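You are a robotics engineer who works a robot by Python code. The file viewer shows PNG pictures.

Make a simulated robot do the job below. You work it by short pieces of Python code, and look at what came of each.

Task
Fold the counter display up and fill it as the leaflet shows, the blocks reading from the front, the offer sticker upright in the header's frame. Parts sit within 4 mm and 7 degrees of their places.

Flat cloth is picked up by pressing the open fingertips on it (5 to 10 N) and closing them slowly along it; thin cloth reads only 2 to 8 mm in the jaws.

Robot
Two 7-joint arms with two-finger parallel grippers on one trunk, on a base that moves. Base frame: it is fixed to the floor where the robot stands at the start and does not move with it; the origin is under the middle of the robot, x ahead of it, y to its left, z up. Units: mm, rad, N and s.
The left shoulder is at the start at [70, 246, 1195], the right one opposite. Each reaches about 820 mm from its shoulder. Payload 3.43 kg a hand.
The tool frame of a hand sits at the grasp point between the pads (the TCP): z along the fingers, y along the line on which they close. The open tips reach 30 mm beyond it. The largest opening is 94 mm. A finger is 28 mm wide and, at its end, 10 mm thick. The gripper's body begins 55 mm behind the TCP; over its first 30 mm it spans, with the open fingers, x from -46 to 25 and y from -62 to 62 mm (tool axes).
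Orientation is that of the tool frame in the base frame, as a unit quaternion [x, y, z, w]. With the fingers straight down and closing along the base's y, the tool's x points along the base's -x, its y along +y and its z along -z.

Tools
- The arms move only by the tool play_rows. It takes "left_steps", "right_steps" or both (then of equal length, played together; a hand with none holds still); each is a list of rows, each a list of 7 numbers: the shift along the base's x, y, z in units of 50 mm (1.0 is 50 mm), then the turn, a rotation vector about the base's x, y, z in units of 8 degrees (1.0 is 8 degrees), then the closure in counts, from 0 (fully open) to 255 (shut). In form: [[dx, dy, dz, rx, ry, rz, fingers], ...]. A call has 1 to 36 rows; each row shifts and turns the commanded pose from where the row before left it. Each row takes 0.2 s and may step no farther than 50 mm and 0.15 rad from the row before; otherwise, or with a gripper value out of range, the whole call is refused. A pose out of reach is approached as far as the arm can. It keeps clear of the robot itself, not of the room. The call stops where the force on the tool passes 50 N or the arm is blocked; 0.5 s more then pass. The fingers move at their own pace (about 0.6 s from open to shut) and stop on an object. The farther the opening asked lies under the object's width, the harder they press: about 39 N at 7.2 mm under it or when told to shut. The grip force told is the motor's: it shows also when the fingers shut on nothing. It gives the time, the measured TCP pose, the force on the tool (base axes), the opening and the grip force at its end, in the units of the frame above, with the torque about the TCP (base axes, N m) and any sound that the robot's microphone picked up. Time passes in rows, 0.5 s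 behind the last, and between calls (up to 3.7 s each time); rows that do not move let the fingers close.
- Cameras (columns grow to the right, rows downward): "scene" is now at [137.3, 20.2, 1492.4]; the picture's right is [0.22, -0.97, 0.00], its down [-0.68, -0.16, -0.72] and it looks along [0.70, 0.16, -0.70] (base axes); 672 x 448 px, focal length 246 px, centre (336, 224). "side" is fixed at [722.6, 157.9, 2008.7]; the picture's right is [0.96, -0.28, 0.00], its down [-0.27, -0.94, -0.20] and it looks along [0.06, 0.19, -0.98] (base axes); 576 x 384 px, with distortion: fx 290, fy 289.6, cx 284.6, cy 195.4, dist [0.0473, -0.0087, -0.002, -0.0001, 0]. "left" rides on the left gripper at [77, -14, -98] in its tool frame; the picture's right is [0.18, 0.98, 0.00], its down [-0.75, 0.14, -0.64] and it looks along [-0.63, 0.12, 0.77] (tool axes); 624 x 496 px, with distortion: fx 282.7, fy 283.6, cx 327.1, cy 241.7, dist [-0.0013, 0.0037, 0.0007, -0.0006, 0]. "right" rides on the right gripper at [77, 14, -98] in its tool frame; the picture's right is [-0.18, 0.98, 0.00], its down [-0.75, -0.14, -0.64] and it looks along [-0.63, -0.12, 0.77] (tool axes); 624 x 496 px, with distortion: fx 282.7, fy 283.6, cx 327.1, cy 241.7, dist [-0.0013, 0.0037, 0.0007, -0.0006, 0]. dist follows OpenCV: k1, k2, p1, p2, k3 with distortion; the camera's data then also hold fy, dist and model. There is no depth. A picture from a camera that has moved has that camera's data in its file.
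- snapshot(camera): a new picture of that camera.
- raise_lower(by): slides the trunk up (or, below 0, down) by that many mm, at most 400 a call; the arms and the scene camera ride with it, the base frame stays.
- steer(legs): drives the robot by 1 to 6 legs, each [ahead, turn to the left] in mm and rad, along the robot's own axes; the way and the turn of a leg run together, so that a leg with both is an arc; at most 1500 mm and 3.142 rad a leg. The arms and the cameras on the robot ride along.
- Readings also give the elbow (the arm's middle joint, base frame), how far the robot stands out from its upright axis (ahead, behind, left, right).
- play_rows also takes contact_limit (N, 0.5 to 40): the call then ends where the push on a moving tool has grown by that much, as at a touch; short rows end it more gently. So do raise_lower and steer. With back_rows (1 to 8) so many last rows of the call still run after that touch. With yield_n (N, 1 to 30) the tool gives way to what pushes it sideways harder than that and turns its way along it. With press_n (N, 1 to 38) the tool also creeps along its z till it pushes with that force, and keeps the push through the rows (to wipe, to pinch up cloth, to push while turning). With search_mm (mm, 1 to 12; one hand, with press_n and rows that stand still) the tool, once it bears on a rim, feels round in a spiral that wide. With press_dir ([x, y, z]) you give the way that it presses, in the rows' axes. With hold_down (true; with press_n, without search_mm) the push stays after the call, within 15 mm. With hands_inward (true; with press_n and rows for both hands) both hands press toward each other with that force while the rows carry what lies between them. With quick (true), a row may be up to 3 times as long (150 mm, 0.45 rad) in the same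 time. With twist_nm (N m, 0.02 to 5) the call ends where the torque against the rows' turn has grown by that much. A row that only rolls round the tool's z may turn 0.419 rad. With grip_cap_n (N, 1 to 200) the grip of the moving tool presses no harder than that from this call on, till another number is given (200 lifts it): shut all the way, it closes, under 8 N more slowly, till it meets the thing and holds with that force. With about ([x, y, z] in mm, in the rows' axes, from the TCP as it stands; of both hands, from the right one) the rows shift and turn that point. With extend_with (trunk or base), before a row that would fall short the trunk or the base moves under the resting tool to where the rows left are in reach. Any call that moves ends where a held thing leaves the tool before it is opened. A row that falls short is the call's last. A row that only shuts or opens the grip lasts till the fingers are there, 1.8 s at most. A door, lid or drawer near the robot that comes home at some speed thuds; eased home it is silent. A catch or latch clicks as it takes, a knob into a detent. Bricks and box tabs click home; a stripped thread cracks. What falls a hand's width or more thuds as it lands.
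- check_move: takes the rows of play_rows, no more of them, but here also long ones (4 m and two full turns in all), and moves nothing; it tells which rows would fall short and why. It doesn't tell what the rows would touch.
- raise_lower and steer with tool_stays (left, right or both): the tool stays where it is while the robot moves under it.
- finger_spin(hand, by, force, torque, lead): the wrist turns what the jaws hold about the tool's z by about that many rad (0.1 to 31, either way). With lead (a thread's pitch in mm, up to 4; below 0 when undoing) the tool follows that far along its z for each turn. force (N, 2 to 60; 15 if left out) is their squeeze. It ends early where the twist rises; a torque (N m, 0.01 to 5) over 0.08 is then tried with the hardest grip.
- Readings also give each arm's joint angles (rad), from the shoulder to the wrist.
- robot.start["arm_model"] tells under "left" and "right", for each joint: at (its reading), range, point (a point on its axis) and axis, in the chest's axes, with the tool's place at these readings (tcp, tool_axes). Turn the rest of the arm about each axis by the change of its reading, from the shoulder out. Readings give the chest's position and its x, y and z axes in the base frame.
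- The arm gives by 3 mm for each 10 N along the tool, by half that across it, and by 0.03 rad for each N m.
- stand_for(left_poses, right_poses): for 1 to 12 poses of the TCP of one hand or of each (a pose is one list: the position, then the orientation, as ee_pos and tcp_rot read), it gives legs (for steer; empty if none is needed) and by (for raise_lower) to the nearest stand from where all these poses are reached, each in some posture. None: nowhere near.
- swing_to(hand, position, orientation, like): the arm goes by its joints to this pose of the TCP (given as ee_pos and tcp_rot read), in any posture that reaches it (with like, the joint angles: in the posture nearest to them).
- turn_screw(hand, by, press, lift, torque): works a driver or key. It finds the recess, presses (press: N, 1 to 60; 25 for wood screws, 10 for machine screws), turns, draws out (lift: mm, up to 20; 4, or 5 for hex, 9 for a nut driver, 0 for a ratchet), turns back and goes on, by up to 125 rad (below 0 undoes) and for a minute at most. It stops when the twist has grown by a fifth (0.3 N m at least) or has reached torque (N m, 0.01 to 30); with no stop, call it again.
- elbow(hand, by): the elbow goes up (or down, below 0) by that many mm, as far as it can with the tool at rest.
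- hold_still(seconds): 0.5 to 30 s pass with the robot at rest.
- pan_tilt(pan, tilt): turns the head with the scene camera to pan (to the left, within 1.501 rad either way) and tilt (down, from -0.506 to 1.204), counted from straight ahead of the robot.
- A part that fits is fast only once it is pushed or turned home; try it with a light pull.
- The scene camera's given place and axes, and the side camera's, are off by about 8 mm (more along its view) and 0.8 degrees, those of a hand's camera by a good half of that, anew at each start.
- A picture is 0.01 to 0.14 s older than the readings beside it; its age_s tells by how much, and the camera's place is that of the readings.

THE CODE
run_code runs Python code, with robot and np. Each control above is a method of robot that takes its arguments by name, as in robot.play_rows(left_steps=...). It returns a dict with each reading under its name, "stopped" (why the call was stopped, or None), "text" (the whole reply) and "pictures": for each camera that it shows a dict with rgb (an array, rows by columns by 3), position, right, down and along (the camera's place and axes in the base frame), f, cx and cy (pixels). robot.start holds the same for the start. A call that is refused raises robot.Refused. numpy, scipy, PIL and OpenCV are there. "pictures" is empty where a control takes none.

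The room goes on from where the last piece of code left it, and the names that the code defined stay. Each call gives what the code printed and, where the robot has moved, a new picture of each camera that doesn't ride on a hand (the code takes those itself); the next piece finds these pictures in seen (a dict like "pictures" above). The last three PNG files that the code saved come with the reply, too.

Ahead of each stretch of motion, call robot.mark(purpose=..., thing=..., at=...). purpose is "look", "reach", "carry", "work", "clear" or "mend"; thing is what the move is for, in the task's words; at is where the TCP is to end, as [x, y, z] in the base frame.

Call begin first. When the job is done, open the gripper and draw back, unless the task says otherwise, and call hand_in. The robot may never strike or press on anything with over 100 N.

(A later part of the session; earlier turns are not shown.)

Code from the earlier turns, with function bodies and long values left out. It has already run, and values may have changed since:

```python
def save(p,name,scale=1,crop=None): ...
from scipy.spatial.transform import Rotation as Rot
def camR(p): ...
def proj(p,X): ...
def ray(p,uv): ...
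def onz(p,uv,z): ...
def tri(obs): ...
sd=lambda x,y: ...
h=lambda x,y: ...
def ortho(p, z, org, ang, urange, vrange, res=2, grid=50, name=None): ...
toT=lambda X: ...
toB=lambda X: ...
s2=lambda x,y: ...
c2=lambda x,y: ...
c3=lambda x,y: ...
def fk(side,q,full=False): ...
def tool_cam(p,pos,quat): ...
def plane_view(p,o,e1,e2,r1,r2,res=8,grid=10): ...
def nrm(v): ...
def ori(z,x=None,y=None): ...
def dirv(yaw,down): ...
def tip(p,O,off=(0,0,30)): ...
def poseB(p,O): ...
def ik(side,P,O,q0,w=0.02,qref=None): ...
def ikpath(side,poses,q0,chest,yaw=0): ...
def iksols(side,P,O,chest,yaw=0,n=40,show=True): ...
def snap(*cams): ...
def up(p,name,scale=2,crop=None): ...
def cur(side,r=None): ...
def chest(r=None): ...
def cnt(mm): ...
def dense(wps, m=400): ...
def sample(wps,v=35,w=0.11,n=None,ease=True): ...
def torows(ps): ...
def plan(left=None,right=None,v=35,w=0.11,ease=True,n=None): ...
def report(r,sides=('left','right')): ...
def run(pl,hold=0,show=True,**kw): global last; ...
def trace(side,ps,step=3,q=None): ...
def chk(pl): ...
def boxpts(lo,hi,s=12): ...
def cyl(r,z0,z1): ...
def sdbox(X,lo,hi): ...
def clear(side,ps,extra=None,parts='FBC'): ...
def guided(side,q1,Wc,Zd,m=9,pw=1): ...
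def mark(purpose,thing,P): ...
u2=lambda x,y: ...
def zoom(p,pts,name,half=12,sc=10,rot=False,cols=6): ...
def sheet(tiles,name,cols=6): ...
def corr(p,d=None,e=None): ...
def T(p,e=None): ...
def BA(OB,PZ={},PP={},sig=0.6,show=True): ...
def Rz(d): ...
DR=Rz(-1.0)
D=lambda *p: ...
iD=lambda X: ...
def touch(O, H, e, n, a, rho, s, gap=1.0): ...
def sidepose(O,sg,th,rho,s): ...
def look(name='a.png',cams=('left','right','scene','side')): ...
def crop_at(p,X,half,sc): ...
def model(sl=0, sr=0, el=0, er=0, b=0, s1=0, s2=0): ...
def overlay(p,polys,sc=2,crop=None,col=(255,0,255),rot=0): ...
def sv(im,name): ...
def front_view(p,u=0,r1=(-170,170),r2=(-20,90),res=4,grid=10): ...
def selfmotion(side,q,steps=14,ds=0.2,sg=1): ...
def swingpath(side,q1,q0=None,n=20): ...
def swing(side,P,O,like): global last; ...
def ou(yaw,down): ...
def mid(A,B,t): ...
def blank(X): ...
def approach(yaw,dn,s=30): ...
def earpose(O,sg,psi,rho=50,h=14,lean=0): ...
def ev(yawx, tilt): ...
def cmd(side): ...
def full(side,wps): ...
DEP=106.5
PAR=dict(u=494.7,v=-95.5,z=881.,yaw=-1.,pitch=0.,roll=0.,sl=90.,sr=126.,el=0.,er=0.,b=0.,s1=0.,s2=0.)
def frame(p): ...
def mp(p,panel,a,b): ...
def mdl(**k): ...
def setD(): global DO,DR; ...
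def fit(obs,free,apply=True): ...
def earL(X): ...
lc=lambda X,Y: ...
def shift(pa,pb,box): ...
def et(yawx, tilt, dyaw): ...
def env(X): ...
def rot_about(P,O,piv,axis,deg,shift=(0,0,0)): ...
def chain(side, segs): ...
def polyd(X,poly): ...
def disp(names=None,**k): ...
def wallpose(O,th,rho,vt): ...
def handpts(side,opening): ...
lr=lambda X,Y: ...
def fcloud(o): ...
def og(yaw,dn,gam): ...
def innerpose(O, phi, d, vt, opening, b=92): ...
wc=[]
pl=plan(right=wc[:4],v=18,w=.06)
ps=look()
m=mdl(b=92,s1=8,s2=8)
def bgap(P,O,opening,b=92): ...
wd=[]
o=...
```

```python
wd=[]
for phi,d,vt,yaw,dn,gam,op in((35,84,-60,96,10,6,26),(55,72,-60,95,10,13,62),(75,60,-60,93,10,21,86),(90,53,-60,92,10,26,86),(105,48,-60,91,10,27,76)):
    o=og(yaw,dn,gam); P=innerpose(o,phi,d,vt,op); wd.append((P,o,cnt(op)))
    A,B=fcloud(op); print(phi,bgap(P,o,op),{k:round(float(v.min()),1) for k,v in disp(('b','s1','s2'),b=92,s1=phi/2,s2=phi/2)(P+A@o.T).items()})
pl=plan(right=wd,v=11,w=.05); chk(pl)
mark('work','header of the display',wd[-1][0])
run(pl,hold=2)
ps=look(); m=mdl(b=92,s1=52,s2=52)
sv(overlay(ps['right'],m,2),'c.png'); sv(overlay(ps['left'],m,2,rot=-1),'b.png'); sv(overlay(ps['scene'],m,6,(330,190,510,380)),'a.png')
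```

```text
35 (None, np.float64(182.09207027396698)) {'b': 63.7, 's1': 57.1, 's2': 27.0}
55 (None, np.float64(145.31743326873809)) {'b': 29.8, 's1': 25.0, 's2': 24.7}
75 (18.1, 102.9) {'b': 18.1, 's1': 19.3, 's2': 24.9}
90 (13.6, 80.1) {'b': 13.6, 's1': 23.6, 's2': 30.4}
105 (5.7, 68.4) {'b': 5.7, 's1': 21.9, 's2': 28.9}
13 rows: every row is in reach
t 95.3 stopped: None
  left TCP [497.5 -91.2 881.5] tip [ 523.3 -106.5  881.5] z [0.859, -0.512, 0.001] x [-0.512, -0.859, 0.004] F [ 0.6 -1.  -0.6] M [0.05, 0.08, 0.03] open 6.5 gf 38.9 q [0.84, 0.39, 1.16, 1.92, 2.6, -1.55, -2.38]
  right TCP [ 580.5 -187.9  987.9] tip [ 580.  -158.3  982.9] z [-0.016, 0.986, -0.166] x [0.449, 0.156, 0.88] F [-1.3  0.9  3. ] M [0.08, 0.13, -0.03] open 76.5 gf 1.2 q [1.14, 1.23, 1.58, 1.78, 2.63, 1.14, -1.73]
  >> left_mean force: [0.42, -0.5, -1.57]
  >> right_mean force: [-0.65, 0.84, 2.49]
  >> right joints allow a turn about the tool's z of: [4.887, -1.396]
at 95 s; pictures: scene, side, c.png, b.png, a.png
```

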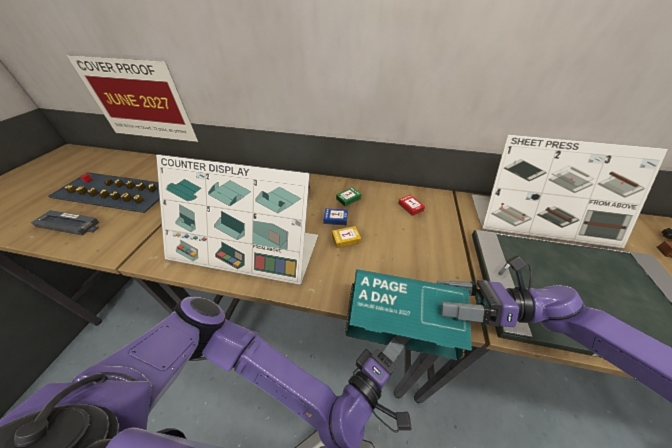

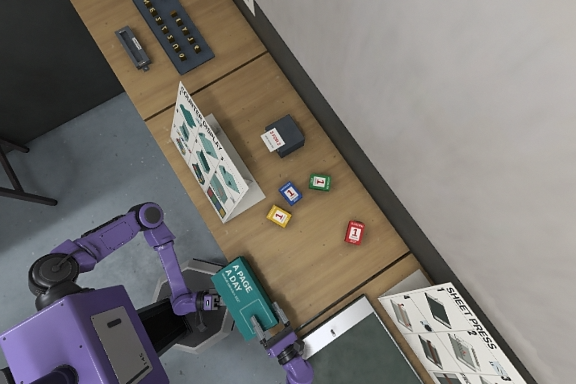

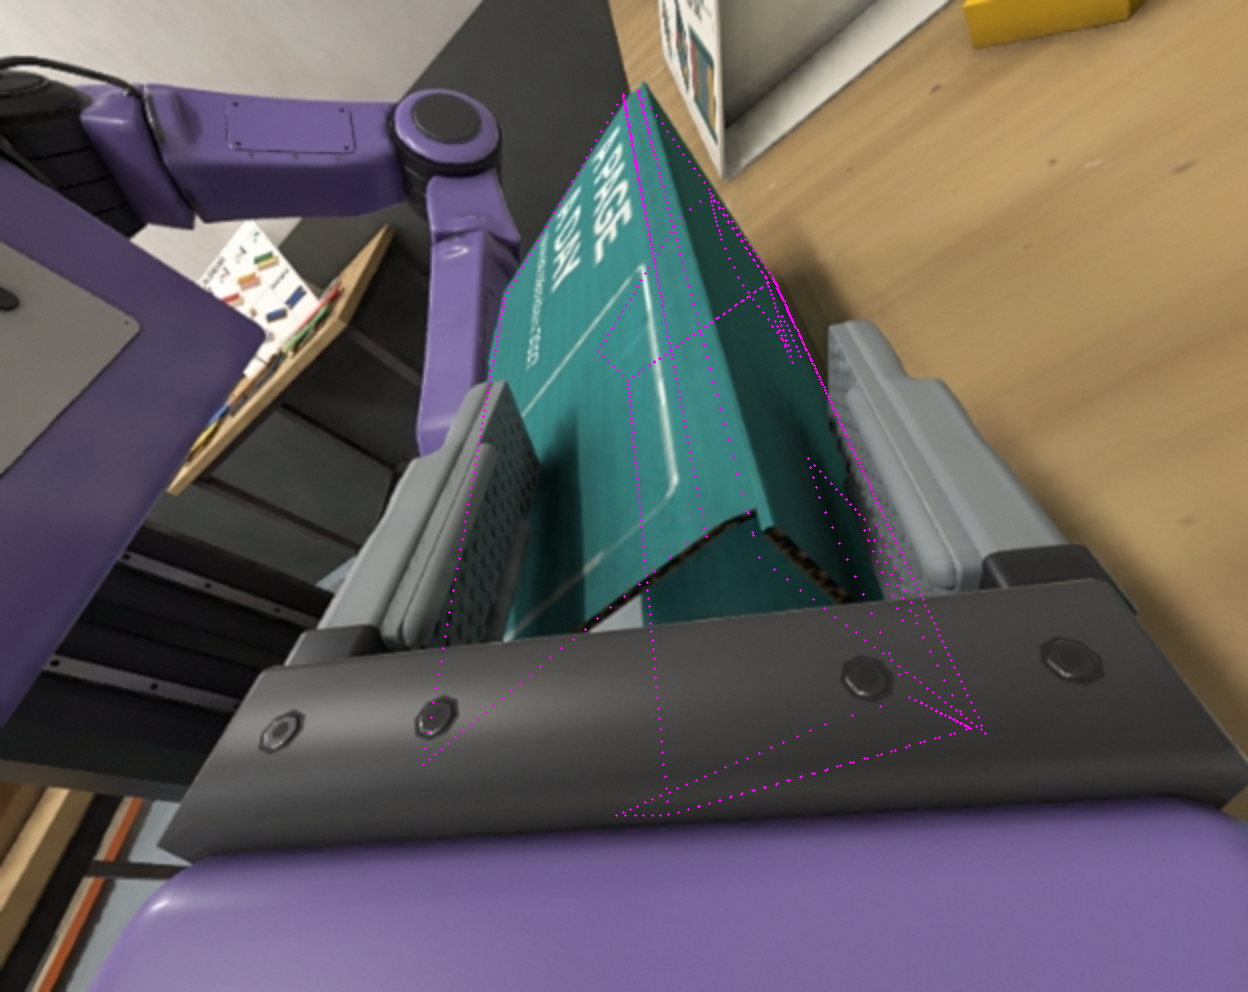

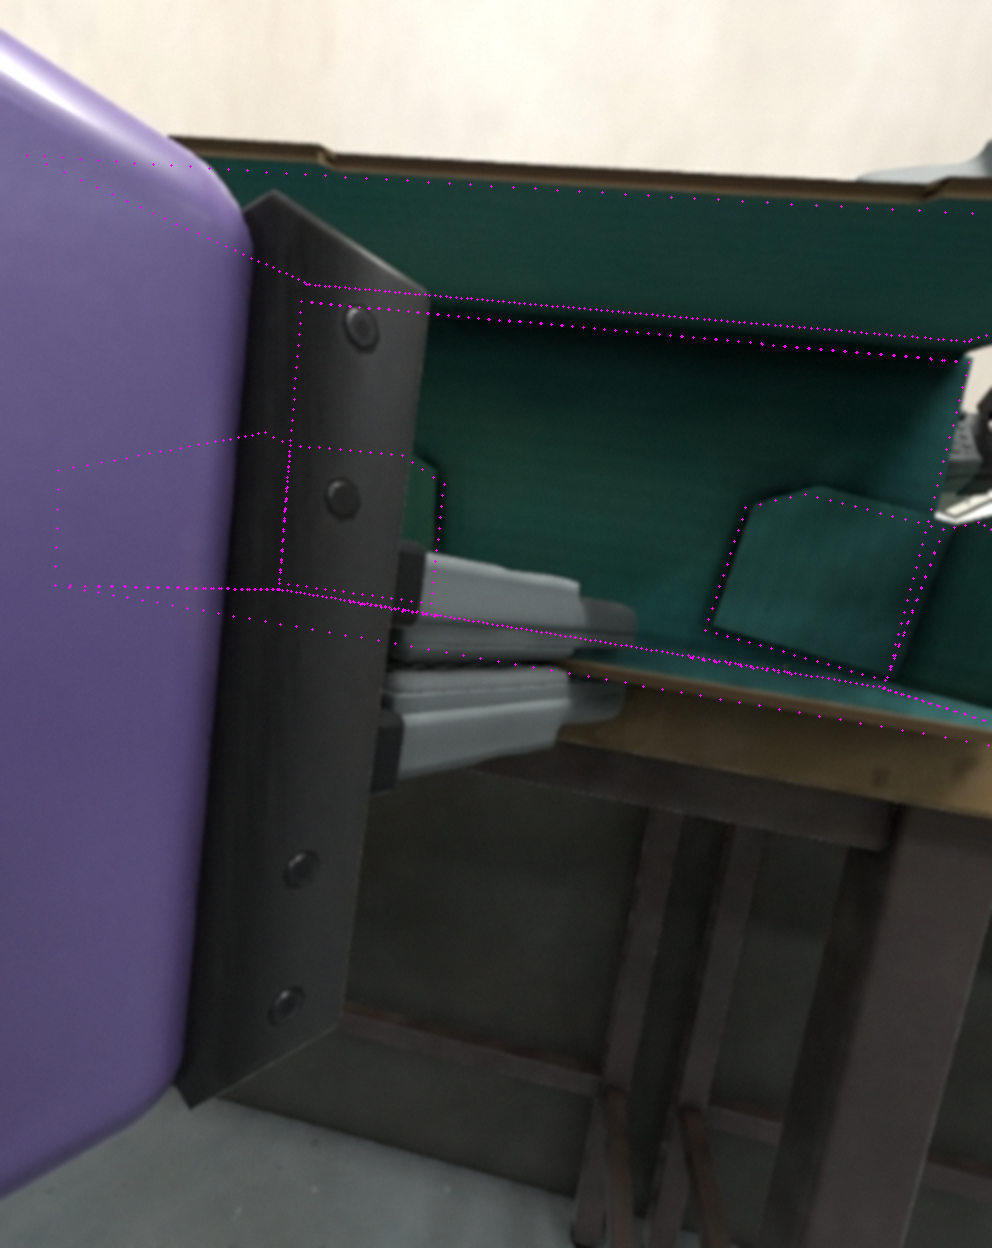

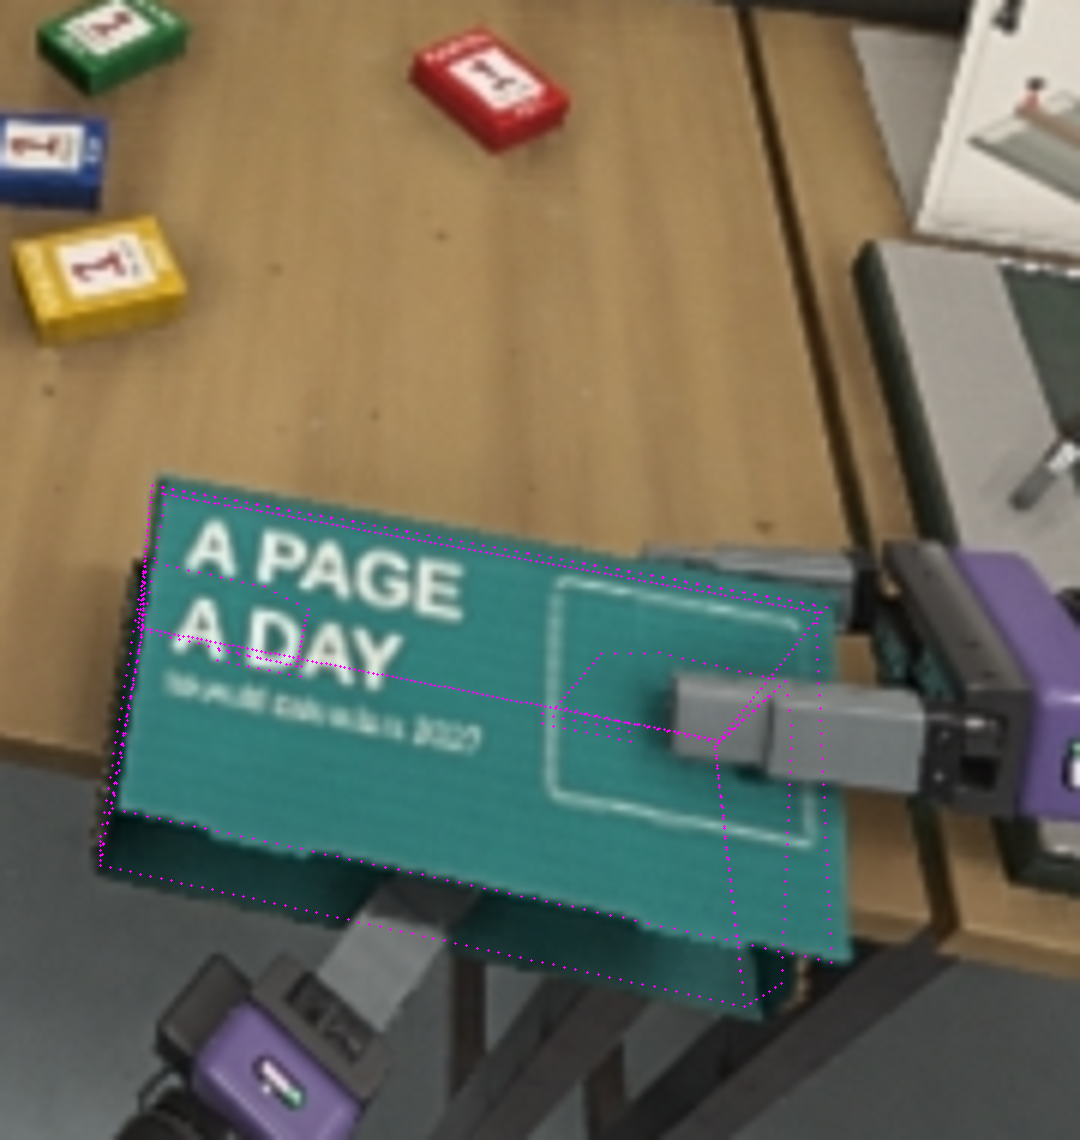

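```python
p=ps['right']
save(p,'a.png',10,(300,210,440,320))
sv(plane_view(T(p),D(0,-120.5,0),DR[:,0],(0,0,1),(60,125),(90,135),18,5),'b.png')
```

```text
at 95 s; pictures: a.png, b.png
```

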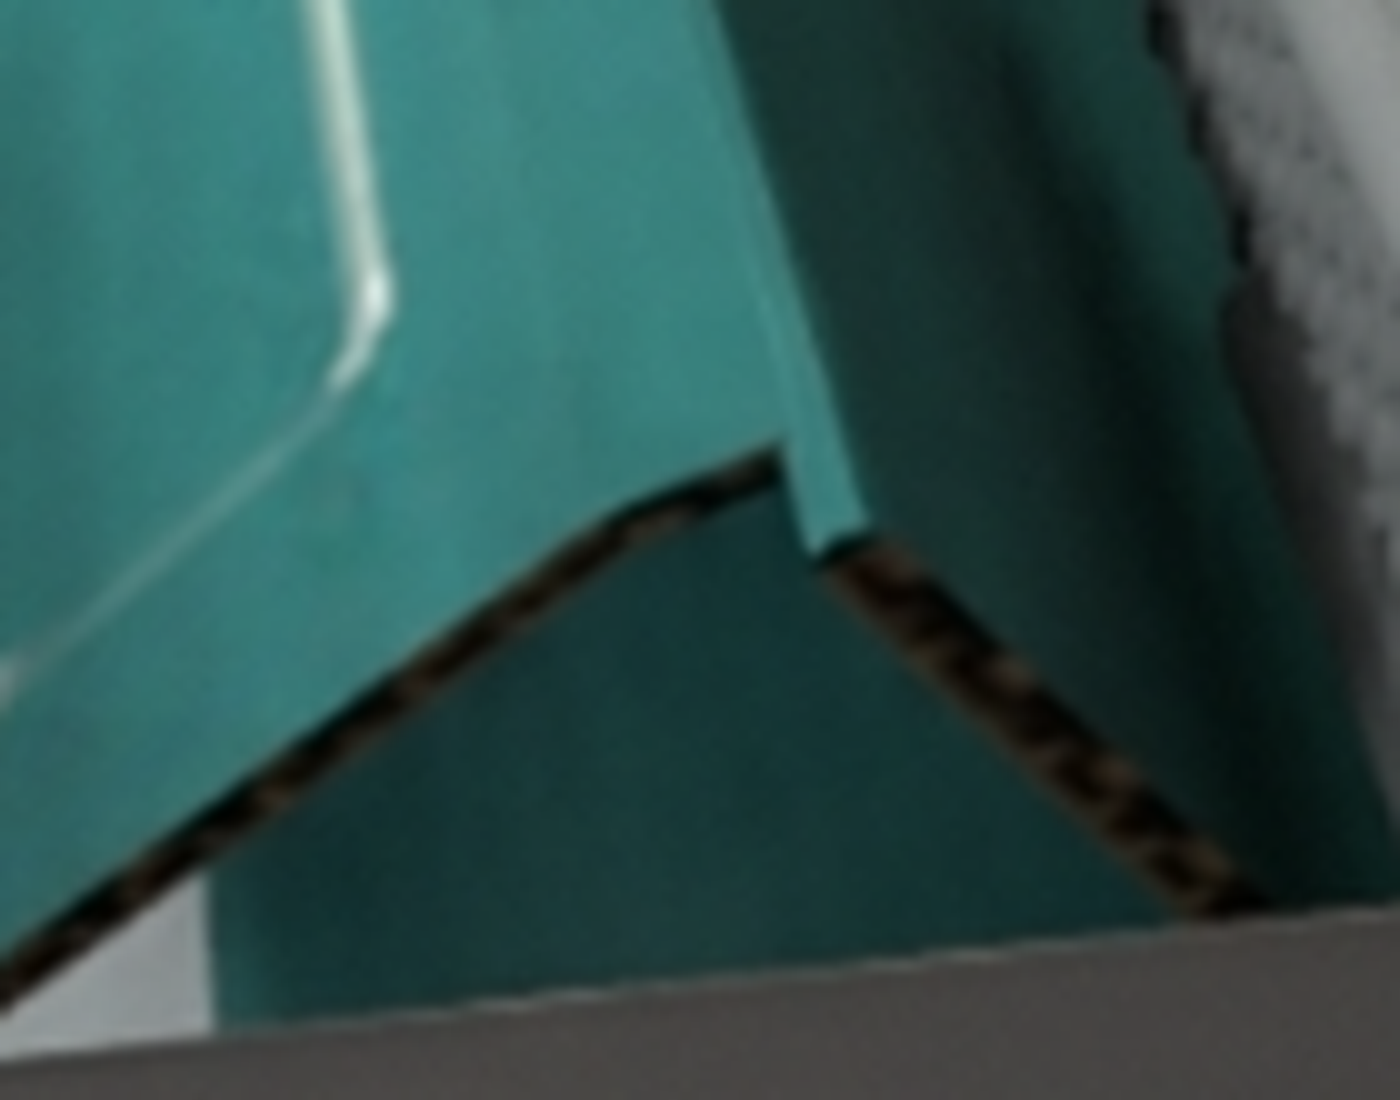

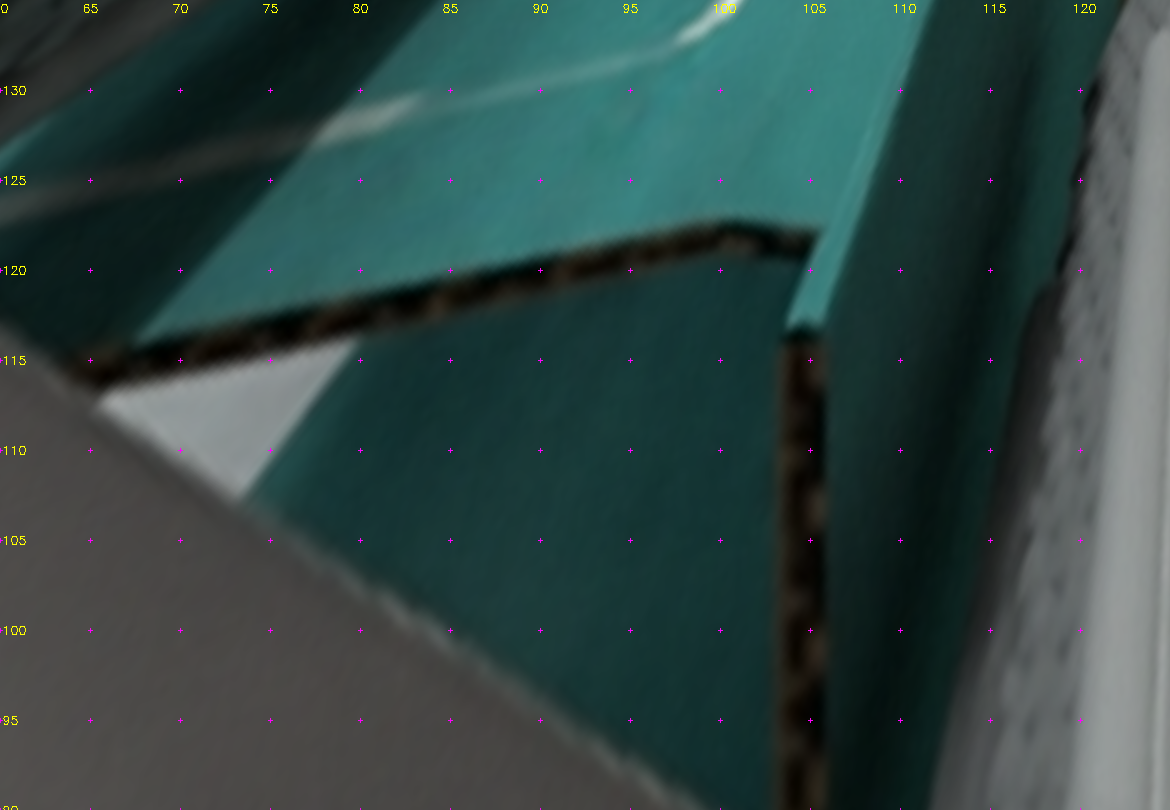

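```python
def innerpose(O,phi,d,vt,opening,b=91,s1=90):
    p=dict(PAR,b=b,s1=s1,s2=phi-s1); H=mp(p,'s2',0,vt); e=nrm(mp(p,'s2',100,vt)-H); t=np.radians(b+phi); n=DR@np.array([-np.sin(t),0,np.cos(t)])
    A,B=fcloud(opening); sg=1 if O[0,1]<0 else -1; A=A if sg>0 else B
    c=np.array([0,sg*(opening/2+5),30.]); P=H+e*d-O@c; X=P+A@O.T; k=iD(X)[:,1]>-120
    return P-n*(((X[k]-H)@n).max()+1)
wd=[]
for phi,d,vt,yaw,dn,gam,op in((120,42,-60,91,10,24,63),(140,38,-60,91,10,18,46)):
    o=og(yaw,dn,gam); P=innerpose(o,phi,d,vt,op); wd.append((P,o,cnt(op))); print(phi,iD(P+30*o[:,2]),bgap(P,o,op,91))
pl=plan(right=wd,v=4,w=.035); print(len(pl['right']))
mark('work','header of the display',wd[-1][0])
run(pl,hold=2)
ps=look(); m=mdl(b=91,s1=90,s2=50)
sv(overlay(ps['right'],m,2),'c.png'); sv(overlay(ps['left'],m,2,rot=-1),'a.png')
sv(plane_view(T(ps['right']),D(0,-120.5,0),DR[:,0],(0,0,1),(70,125),(90,135),18,5),'b.png')
```

```text
120 [ 88.2 -62.5  92.1] (3.0, 63.2)
140 [ 92.1 -61.4  85.9] (1.2, 63.1)
9
t 98.0 stopped: None
  left TCP [497.3 -91.1 881.5] tip [ 523.  -106.6  881.5] z [0.857, -0.515, 0.001] x [-0.515, -0.857, 0.004] F [-1.   1.  -1.6] M [0.03, 0.06, -0.08] open 6.5 gf 39.1 q [0.85, 0.4, 1.16, 1.92, 2.6, -1.55, -2.38]
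  right TCP [ 590.3 -189.6  973.7] tip [ 589.6 -160.1  968.4] z [-0.024, 0.984, -0.175] x [0.308, 0.174, 0.935] F [0.2 0.8 0.3] M [0.05, 0.04, 0.06] open 44.7 gf 2.0 q [1.11, 1.18, 1.59, 1.71, 2.61, 1.17, -1.9]
  >> left_mean force: [-0.3, 0.63, -0.96]
  >> right_mean force: [0.04, -0.58, 2.2]
  >> right joints allow a turn about the tool's z of: [5.061, -1.222]
at 98 s; pictures: scene, side, c.png, a.png, b.png
```

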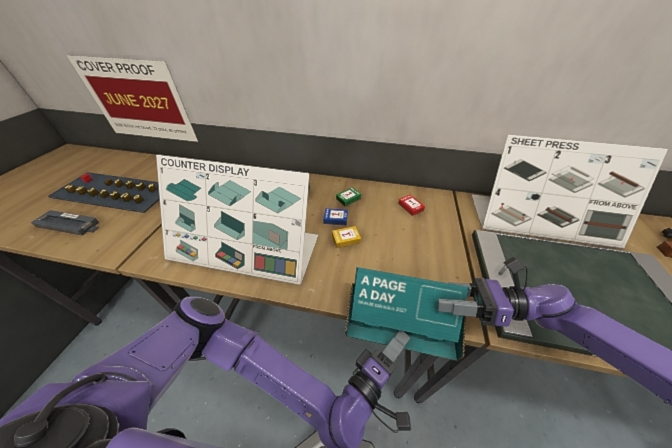

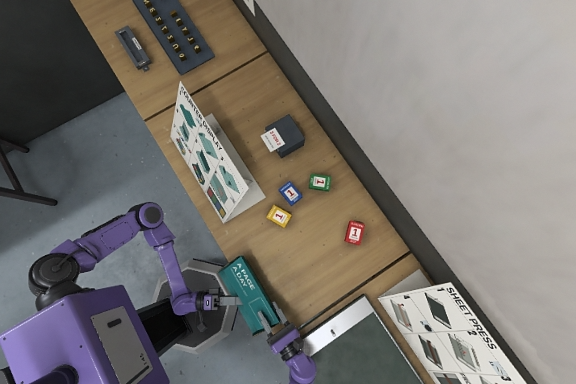

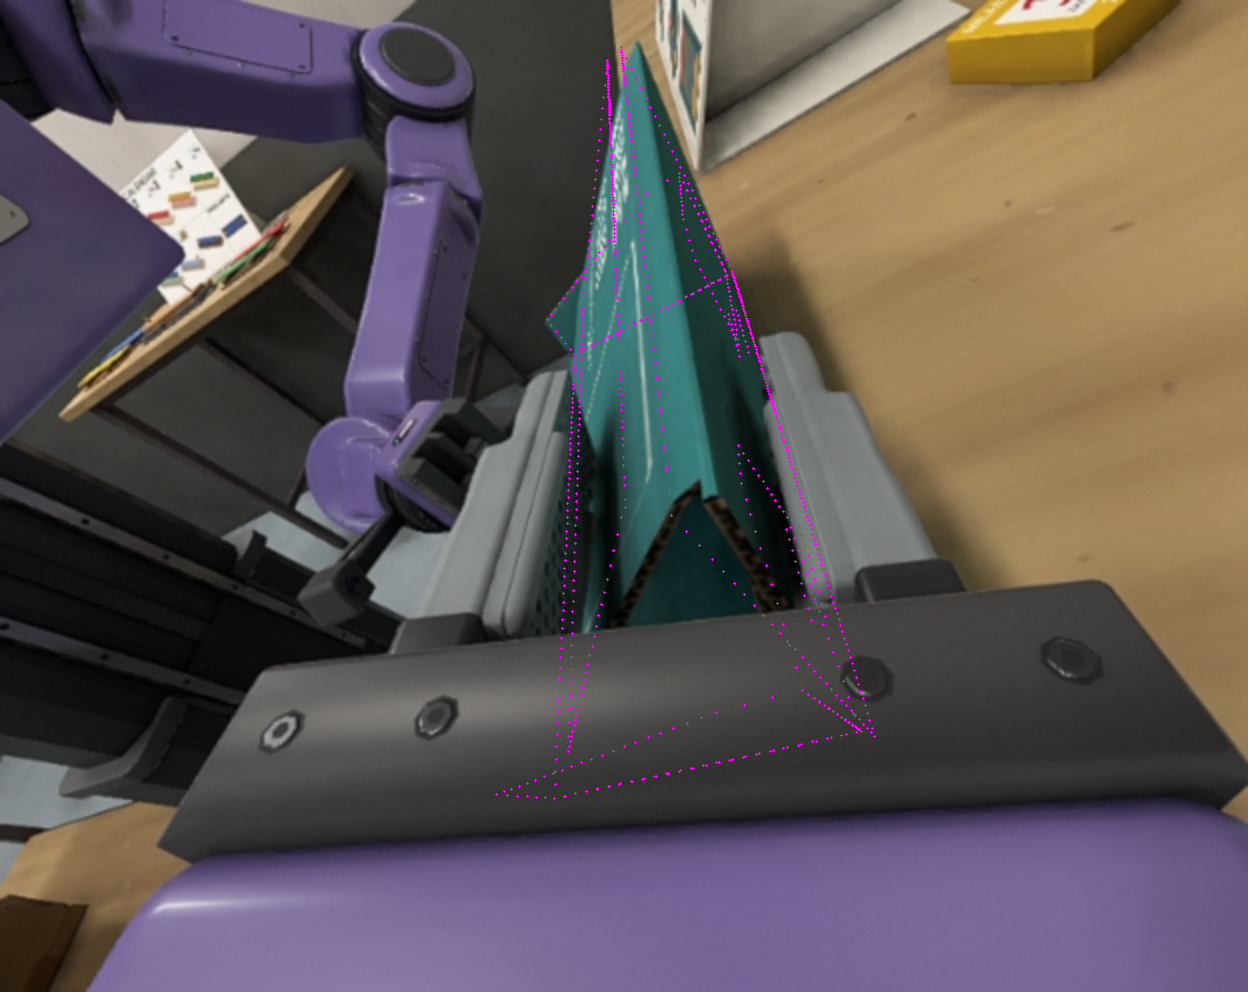

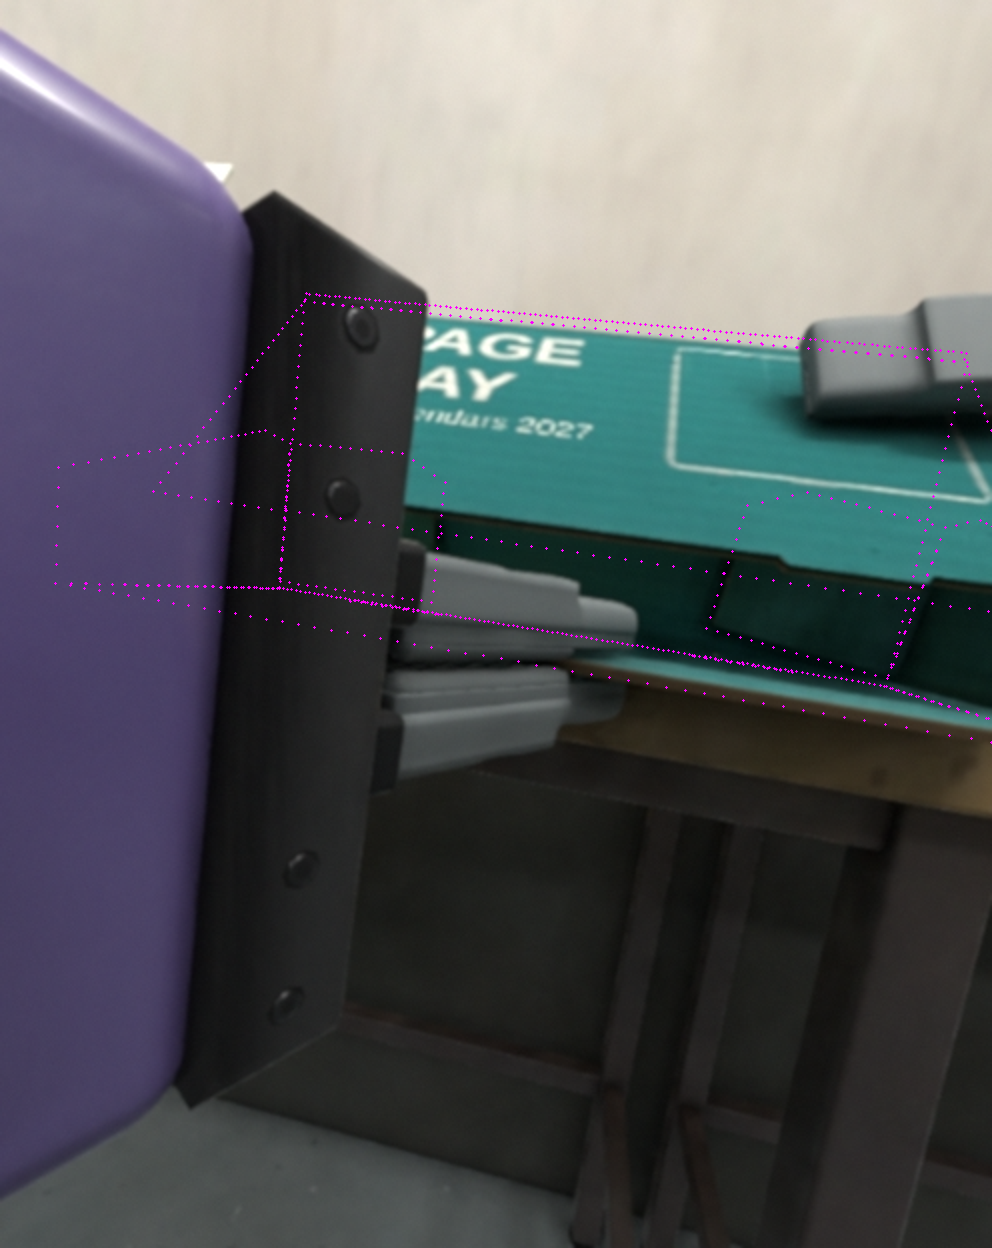

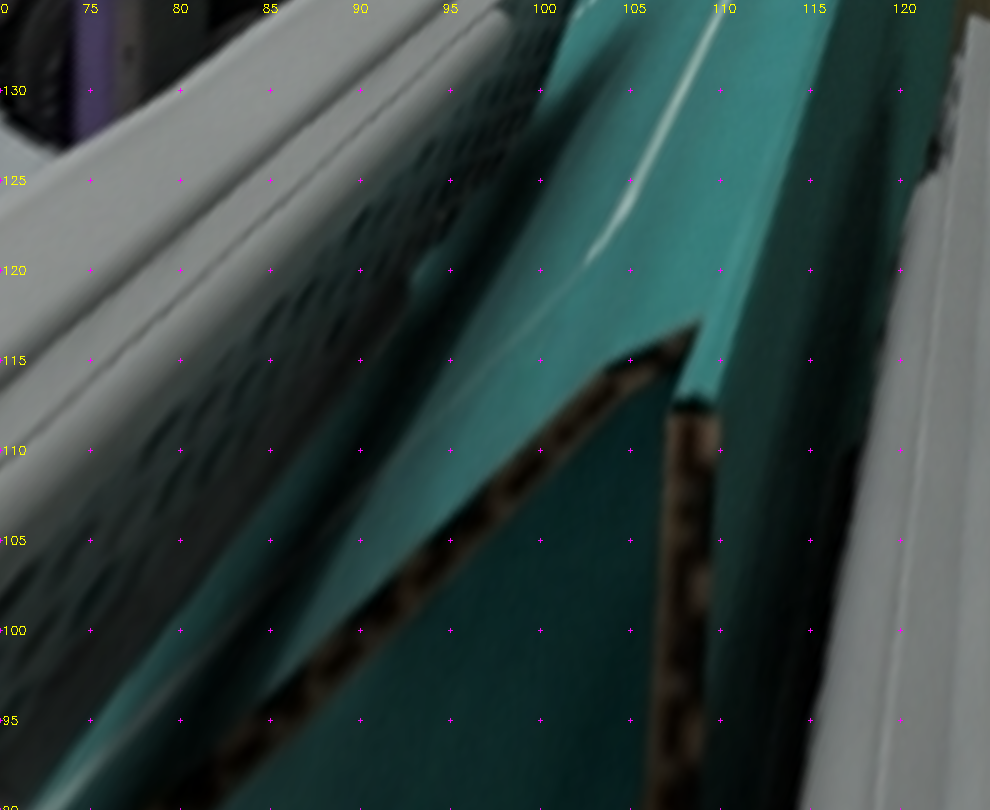

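```python
def backpose(O,z,vt,opening,b=90.5,gap=0.):
    P=tip(D(100,vt,z),O); A,B=fcloud(opening); Y=iD(P+A@O.T); k=(Y[:,1]>-126)&(Y[:,2]<118); t=np.radians(b)
    g=((Y[k,0]-DEP)*np.sin(t)-Y[k,2]*np.cos(t)).min()-1
    return P+DR[:,0]*(gap-g)
def lowA(P,O,opening):
    A,B=fcloud(opening); Y=iD(P+B@O.T); return Y[Y[:,1]<-118][:,2].min().round(1)
wd=[]
for z,vt,dn,gam,op in((80,-61,14,13,38),(74,-62,18,9,32)):
    o=og(91,dn,gam); P=backpose(o,z,vt,op); wd.append((P,o,cnt(op))); print(iD(P+30*o[:,2]),lowA(P,o,op)); clear('right',[wd[-1]],disp(b=90,s1=135,s2=22),parts='BC')
pl=plan(right=wd,v=3,w=.04); chk(pl)
mark('work','header of the display',wd[-1][0])
run(pl,hold=2)
def hlook(m):
    global ps
    ps=look()
    sv(overlay(ps['right'],m,2),'c.png'); sv(overlay(ps['left'],m,3,(130,0,400,300),rot=-1),'a.png')
    sv(plane_view(T(ps['right']),D(0,-120.5,0),DR[:,0],(0,0,1),(70,125),(85,135),16,5),'b.png')
hlook(mdl(b=90,s1=135,s2=22))
```

```text
[ 93.7 -61.   80. ] 84.8
right clearance {('B', 'table'): (45.1, 0), ('B', 'press'): (30.9, 0), ('B', 'base'): (59.7, 0), ('B', 'sr'): (21.4, 0), ('B', 'er'): (21.4, 0), ('B', 'b'): (13.0, 0), ('B', 's1'): (17.2, 0), ('B', 's2'): (20.7, 0), ('C', 'b'): (56.3, 0), ('C', 's1'): (59.1, 0)}
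[ 95.5 -62.   74. ] 80.2
right clearance {('B', 'table'): (49.5, 0), ('B', 'press'): (37.8, 0), ('B', 'sr'): (23.1, 0), ('B', 'er'): (23.5, 0), ('B', 'b'): (10.8, 0), ('B', 's1'): (14.9, 0), ('B', 's2'): (18.8, 0), ('C', 'b'): (54.6, 0), ('C', 's1'): (57.0, 0)}
7 rows: every row is in reach
t 100.9 stopped: None
  left TCP [497.4 -91.2 881.5] tip [ 523.1 -106.8  881.5] z [0.856, -0.517, 0.001] x [-0.517, -0.856, 0.004] F [-1.2 -0.5 -1.4] M [0.03, 0.02, -0.13] open 6.5 gf 38.7 q [0.85, 0.4, 1.16, 1.92, 2.6, -1.55, -2.38]
  right TCP [ 592.5 -186.2  963.6] tip [ 592.  -157.6  954.4] z [-0.015, 0.952, -0.305] x [0.151, 0.304, 0.941] F [0.  0.1 0.7] M [0.02, 0.1, 0.14] open 32.3 gf 1.7 q [1.16, 1.18, 1.57, 1.74, 2.48, 1.08, -1.91]
  >> left_mean force: [-0.43, 0.34, -1.4]
  >> right_mean force: [-0.31, -0.12, 1.97]
  >> right joints allow a turn about the tool's z of: [5.061, -1.222]
at 101 s; pictures: scene, side, c.png, a.png, b.png
```

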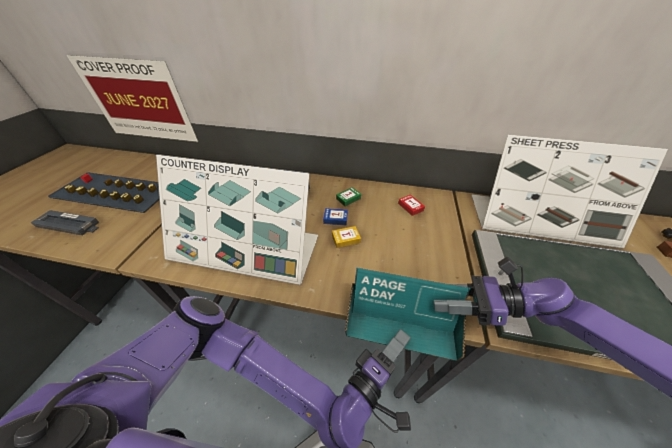

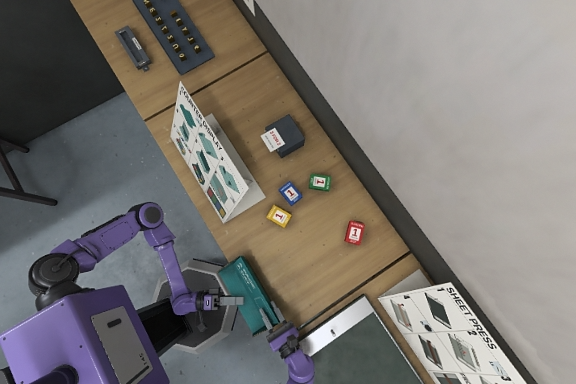

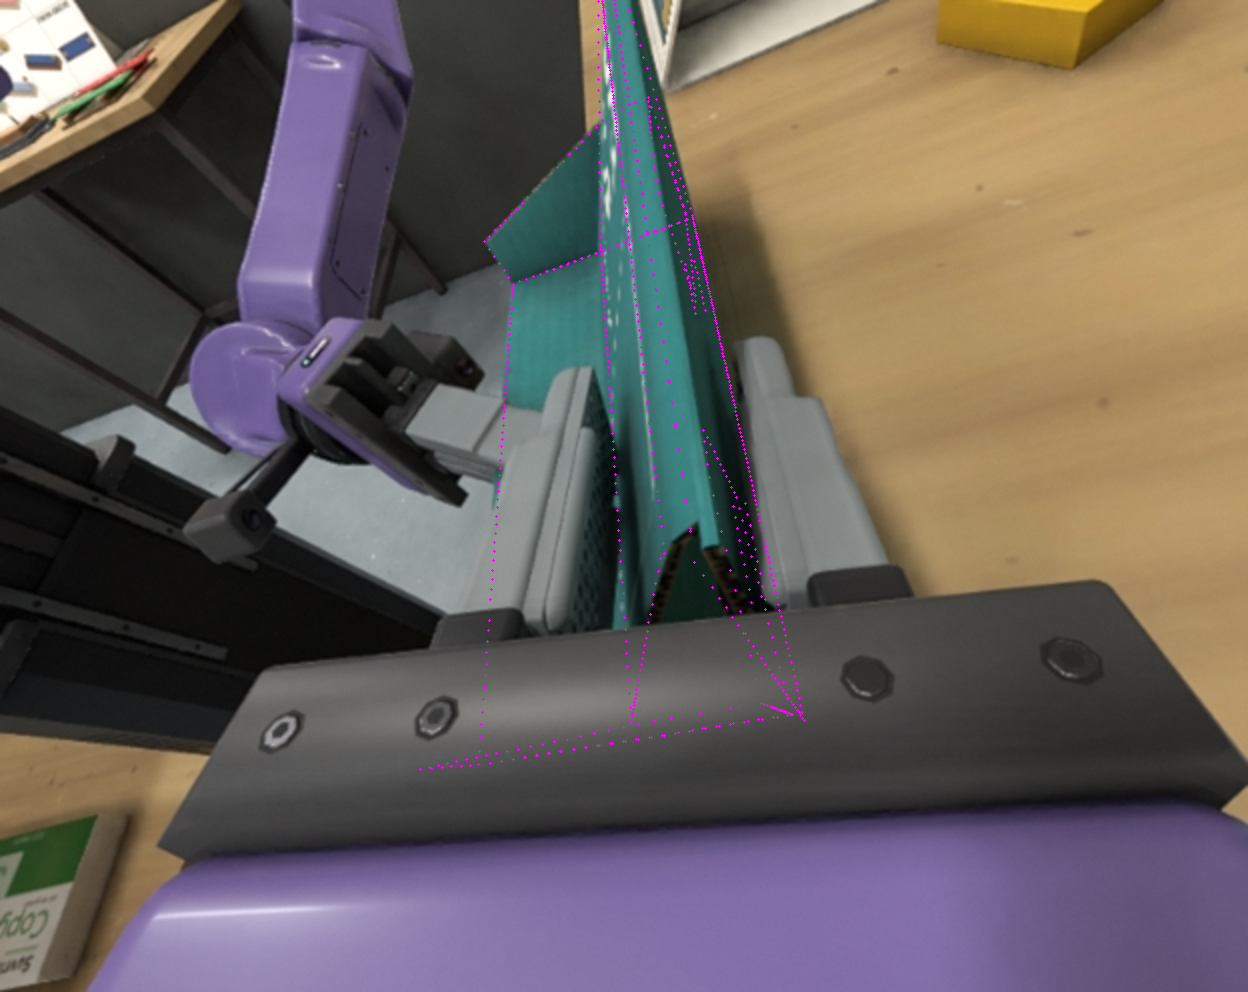

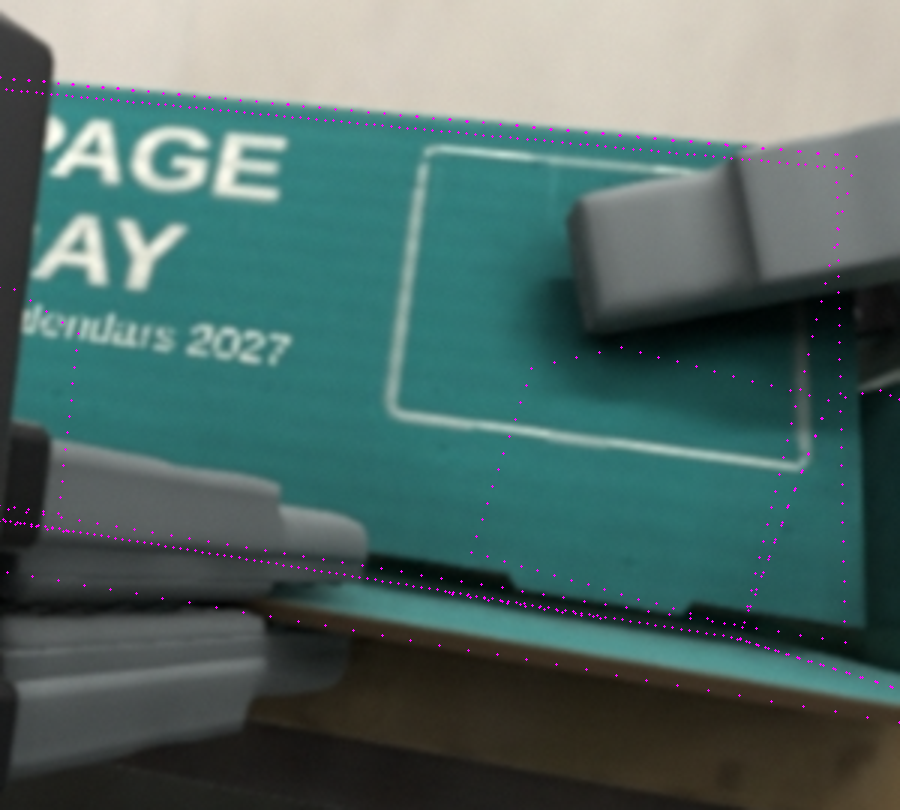

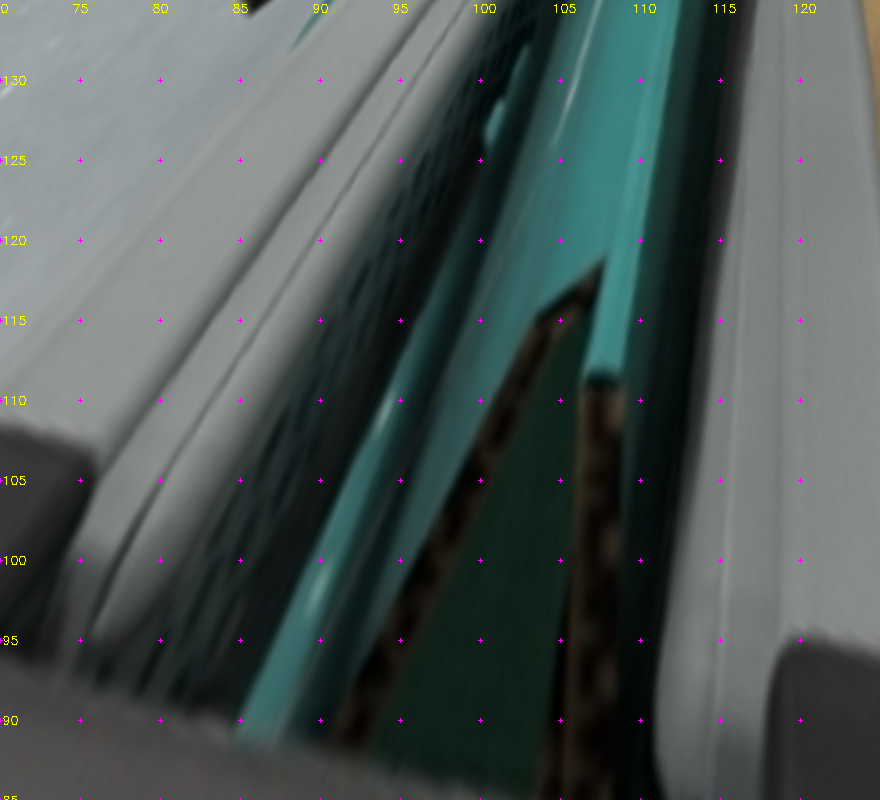

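```python
wd=[]
for z,vt,dn,gam,op in((64,-66,25,6,30),(54,-72,32,4,26)):
    o=og(91,dn,gam); P=backpose(o,z,vt,op,b=90.5,gap=-0.5); wd.append((P,o,cnt(op))); print(iD(P+30*o[:,2]),lowA(P,o,op)); clear('right',[wd[-1]],disp(b=90,s1=130,s2=35),parts='BC')
pl=plan(right=wd,v=4,w=.05); chk(pl)
```

```text
[ 95.2 -66.   64. ] 74.7
right clearance {('B', 'table'): (54.4, 0), ('B', 'press'): (45.3, 0), ('B', 'sr'): (27.3, 0), ('B', 'er'): (28.0, 0), ('B', 'b'): (8.3, 0), ('B', 's1'): (12.3, 0), ('B', 's2'): (15.6, 0), ('C', 'b'): (51.8, 0), ('C', 's1'): (53.7, 0), ('C', 's2'): (58.5, 0)}
[ 96.7 -72.   54. ] 68.5
right clearance {('B', 'table'): (58.3, 0), ('B', 'press'): (49.5, 0), ('B', 'sr'): (31.1, 0), ('B', 'er'): (31.2, 0), ('B', 'b'): (5.8, 0), ('B', 's1'): (10.0, 0), ('B', 's2'): (13.3, 0), ('C', 'b'): (48.7, 0), ('C', 's1'): (50.0, 0), ('C', 's2'): (54.9, 0)}
7 rows: every row is in reach
at 101 s; pictures: scene, side
```

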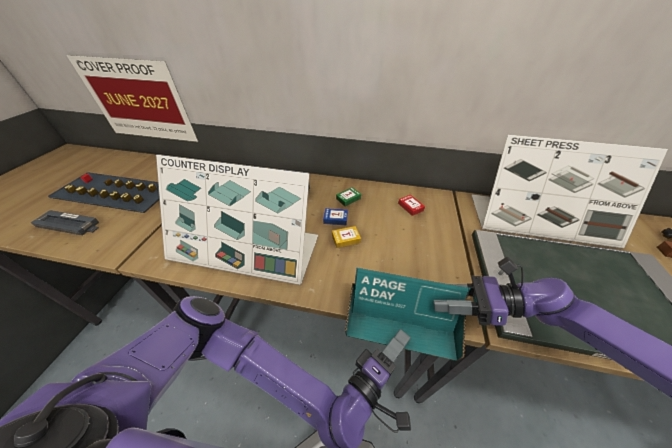

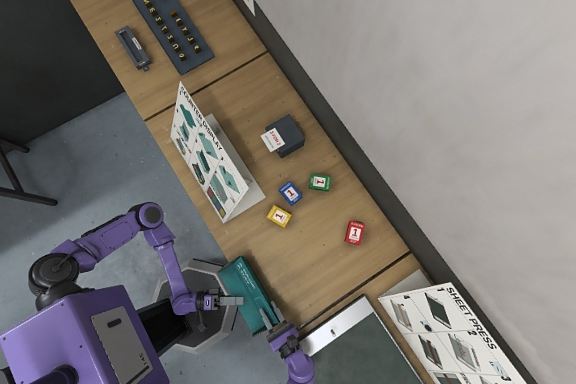

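```python
wd=[]
for z,vt,dn,gam,op in((65,-68,25,6,30),(55,-75,32,4,26)):
    o=og(91,dn,gam); P=backpose(o,z,vt,op,b=90.5,gap=-0.5); wd.append((P,o,cnt(op)))
pl=plan(right=wd,v=4,w=.05)
mark('work','header of the display',wd[-1][0])
run(pl,hold=2)
hlook(mdl(b=90,s1=130,s2=35))
```

```text
t 102.9 stopped: None
  left TCP [498.5 -91.4 883.2] tip [ 524.  -107.2  883.3] z [0.851, -0.525, 0.003] x [-0.525, -0.851, -0.001] F [ 3.4 -5.  -2.8] M [0.18, 0.0, -0.51] open 6.5 gf 38.9 q [0.86, 0.39, 1.15, 1.92, 2.59, -1.53, -2.38]
  right TCP [ 593.9 -190.9  957.1] tip [ 593.1 -165.2  941.6] z [-0.027, 0.855, -0.518] x [0.067, 0.519, 0.852] F [-2.5  9.3 14.5] M [0.42, 0.61, 0.31] open 28.9 gf 12.5 q [1.3, 1.18, 1.5, 1.79, 2.21, 1.06, -1.73]
  >> left_mean force: [4.25, -4.01, -3.32]
  >> right_mean force: [-5.04, 8.79, 15.13]
  >> right joints allow a turn about the tool's z of: [5.061, -1.222]
at 103 s; pictures: scene, side, c.png, a.png, b.png
```

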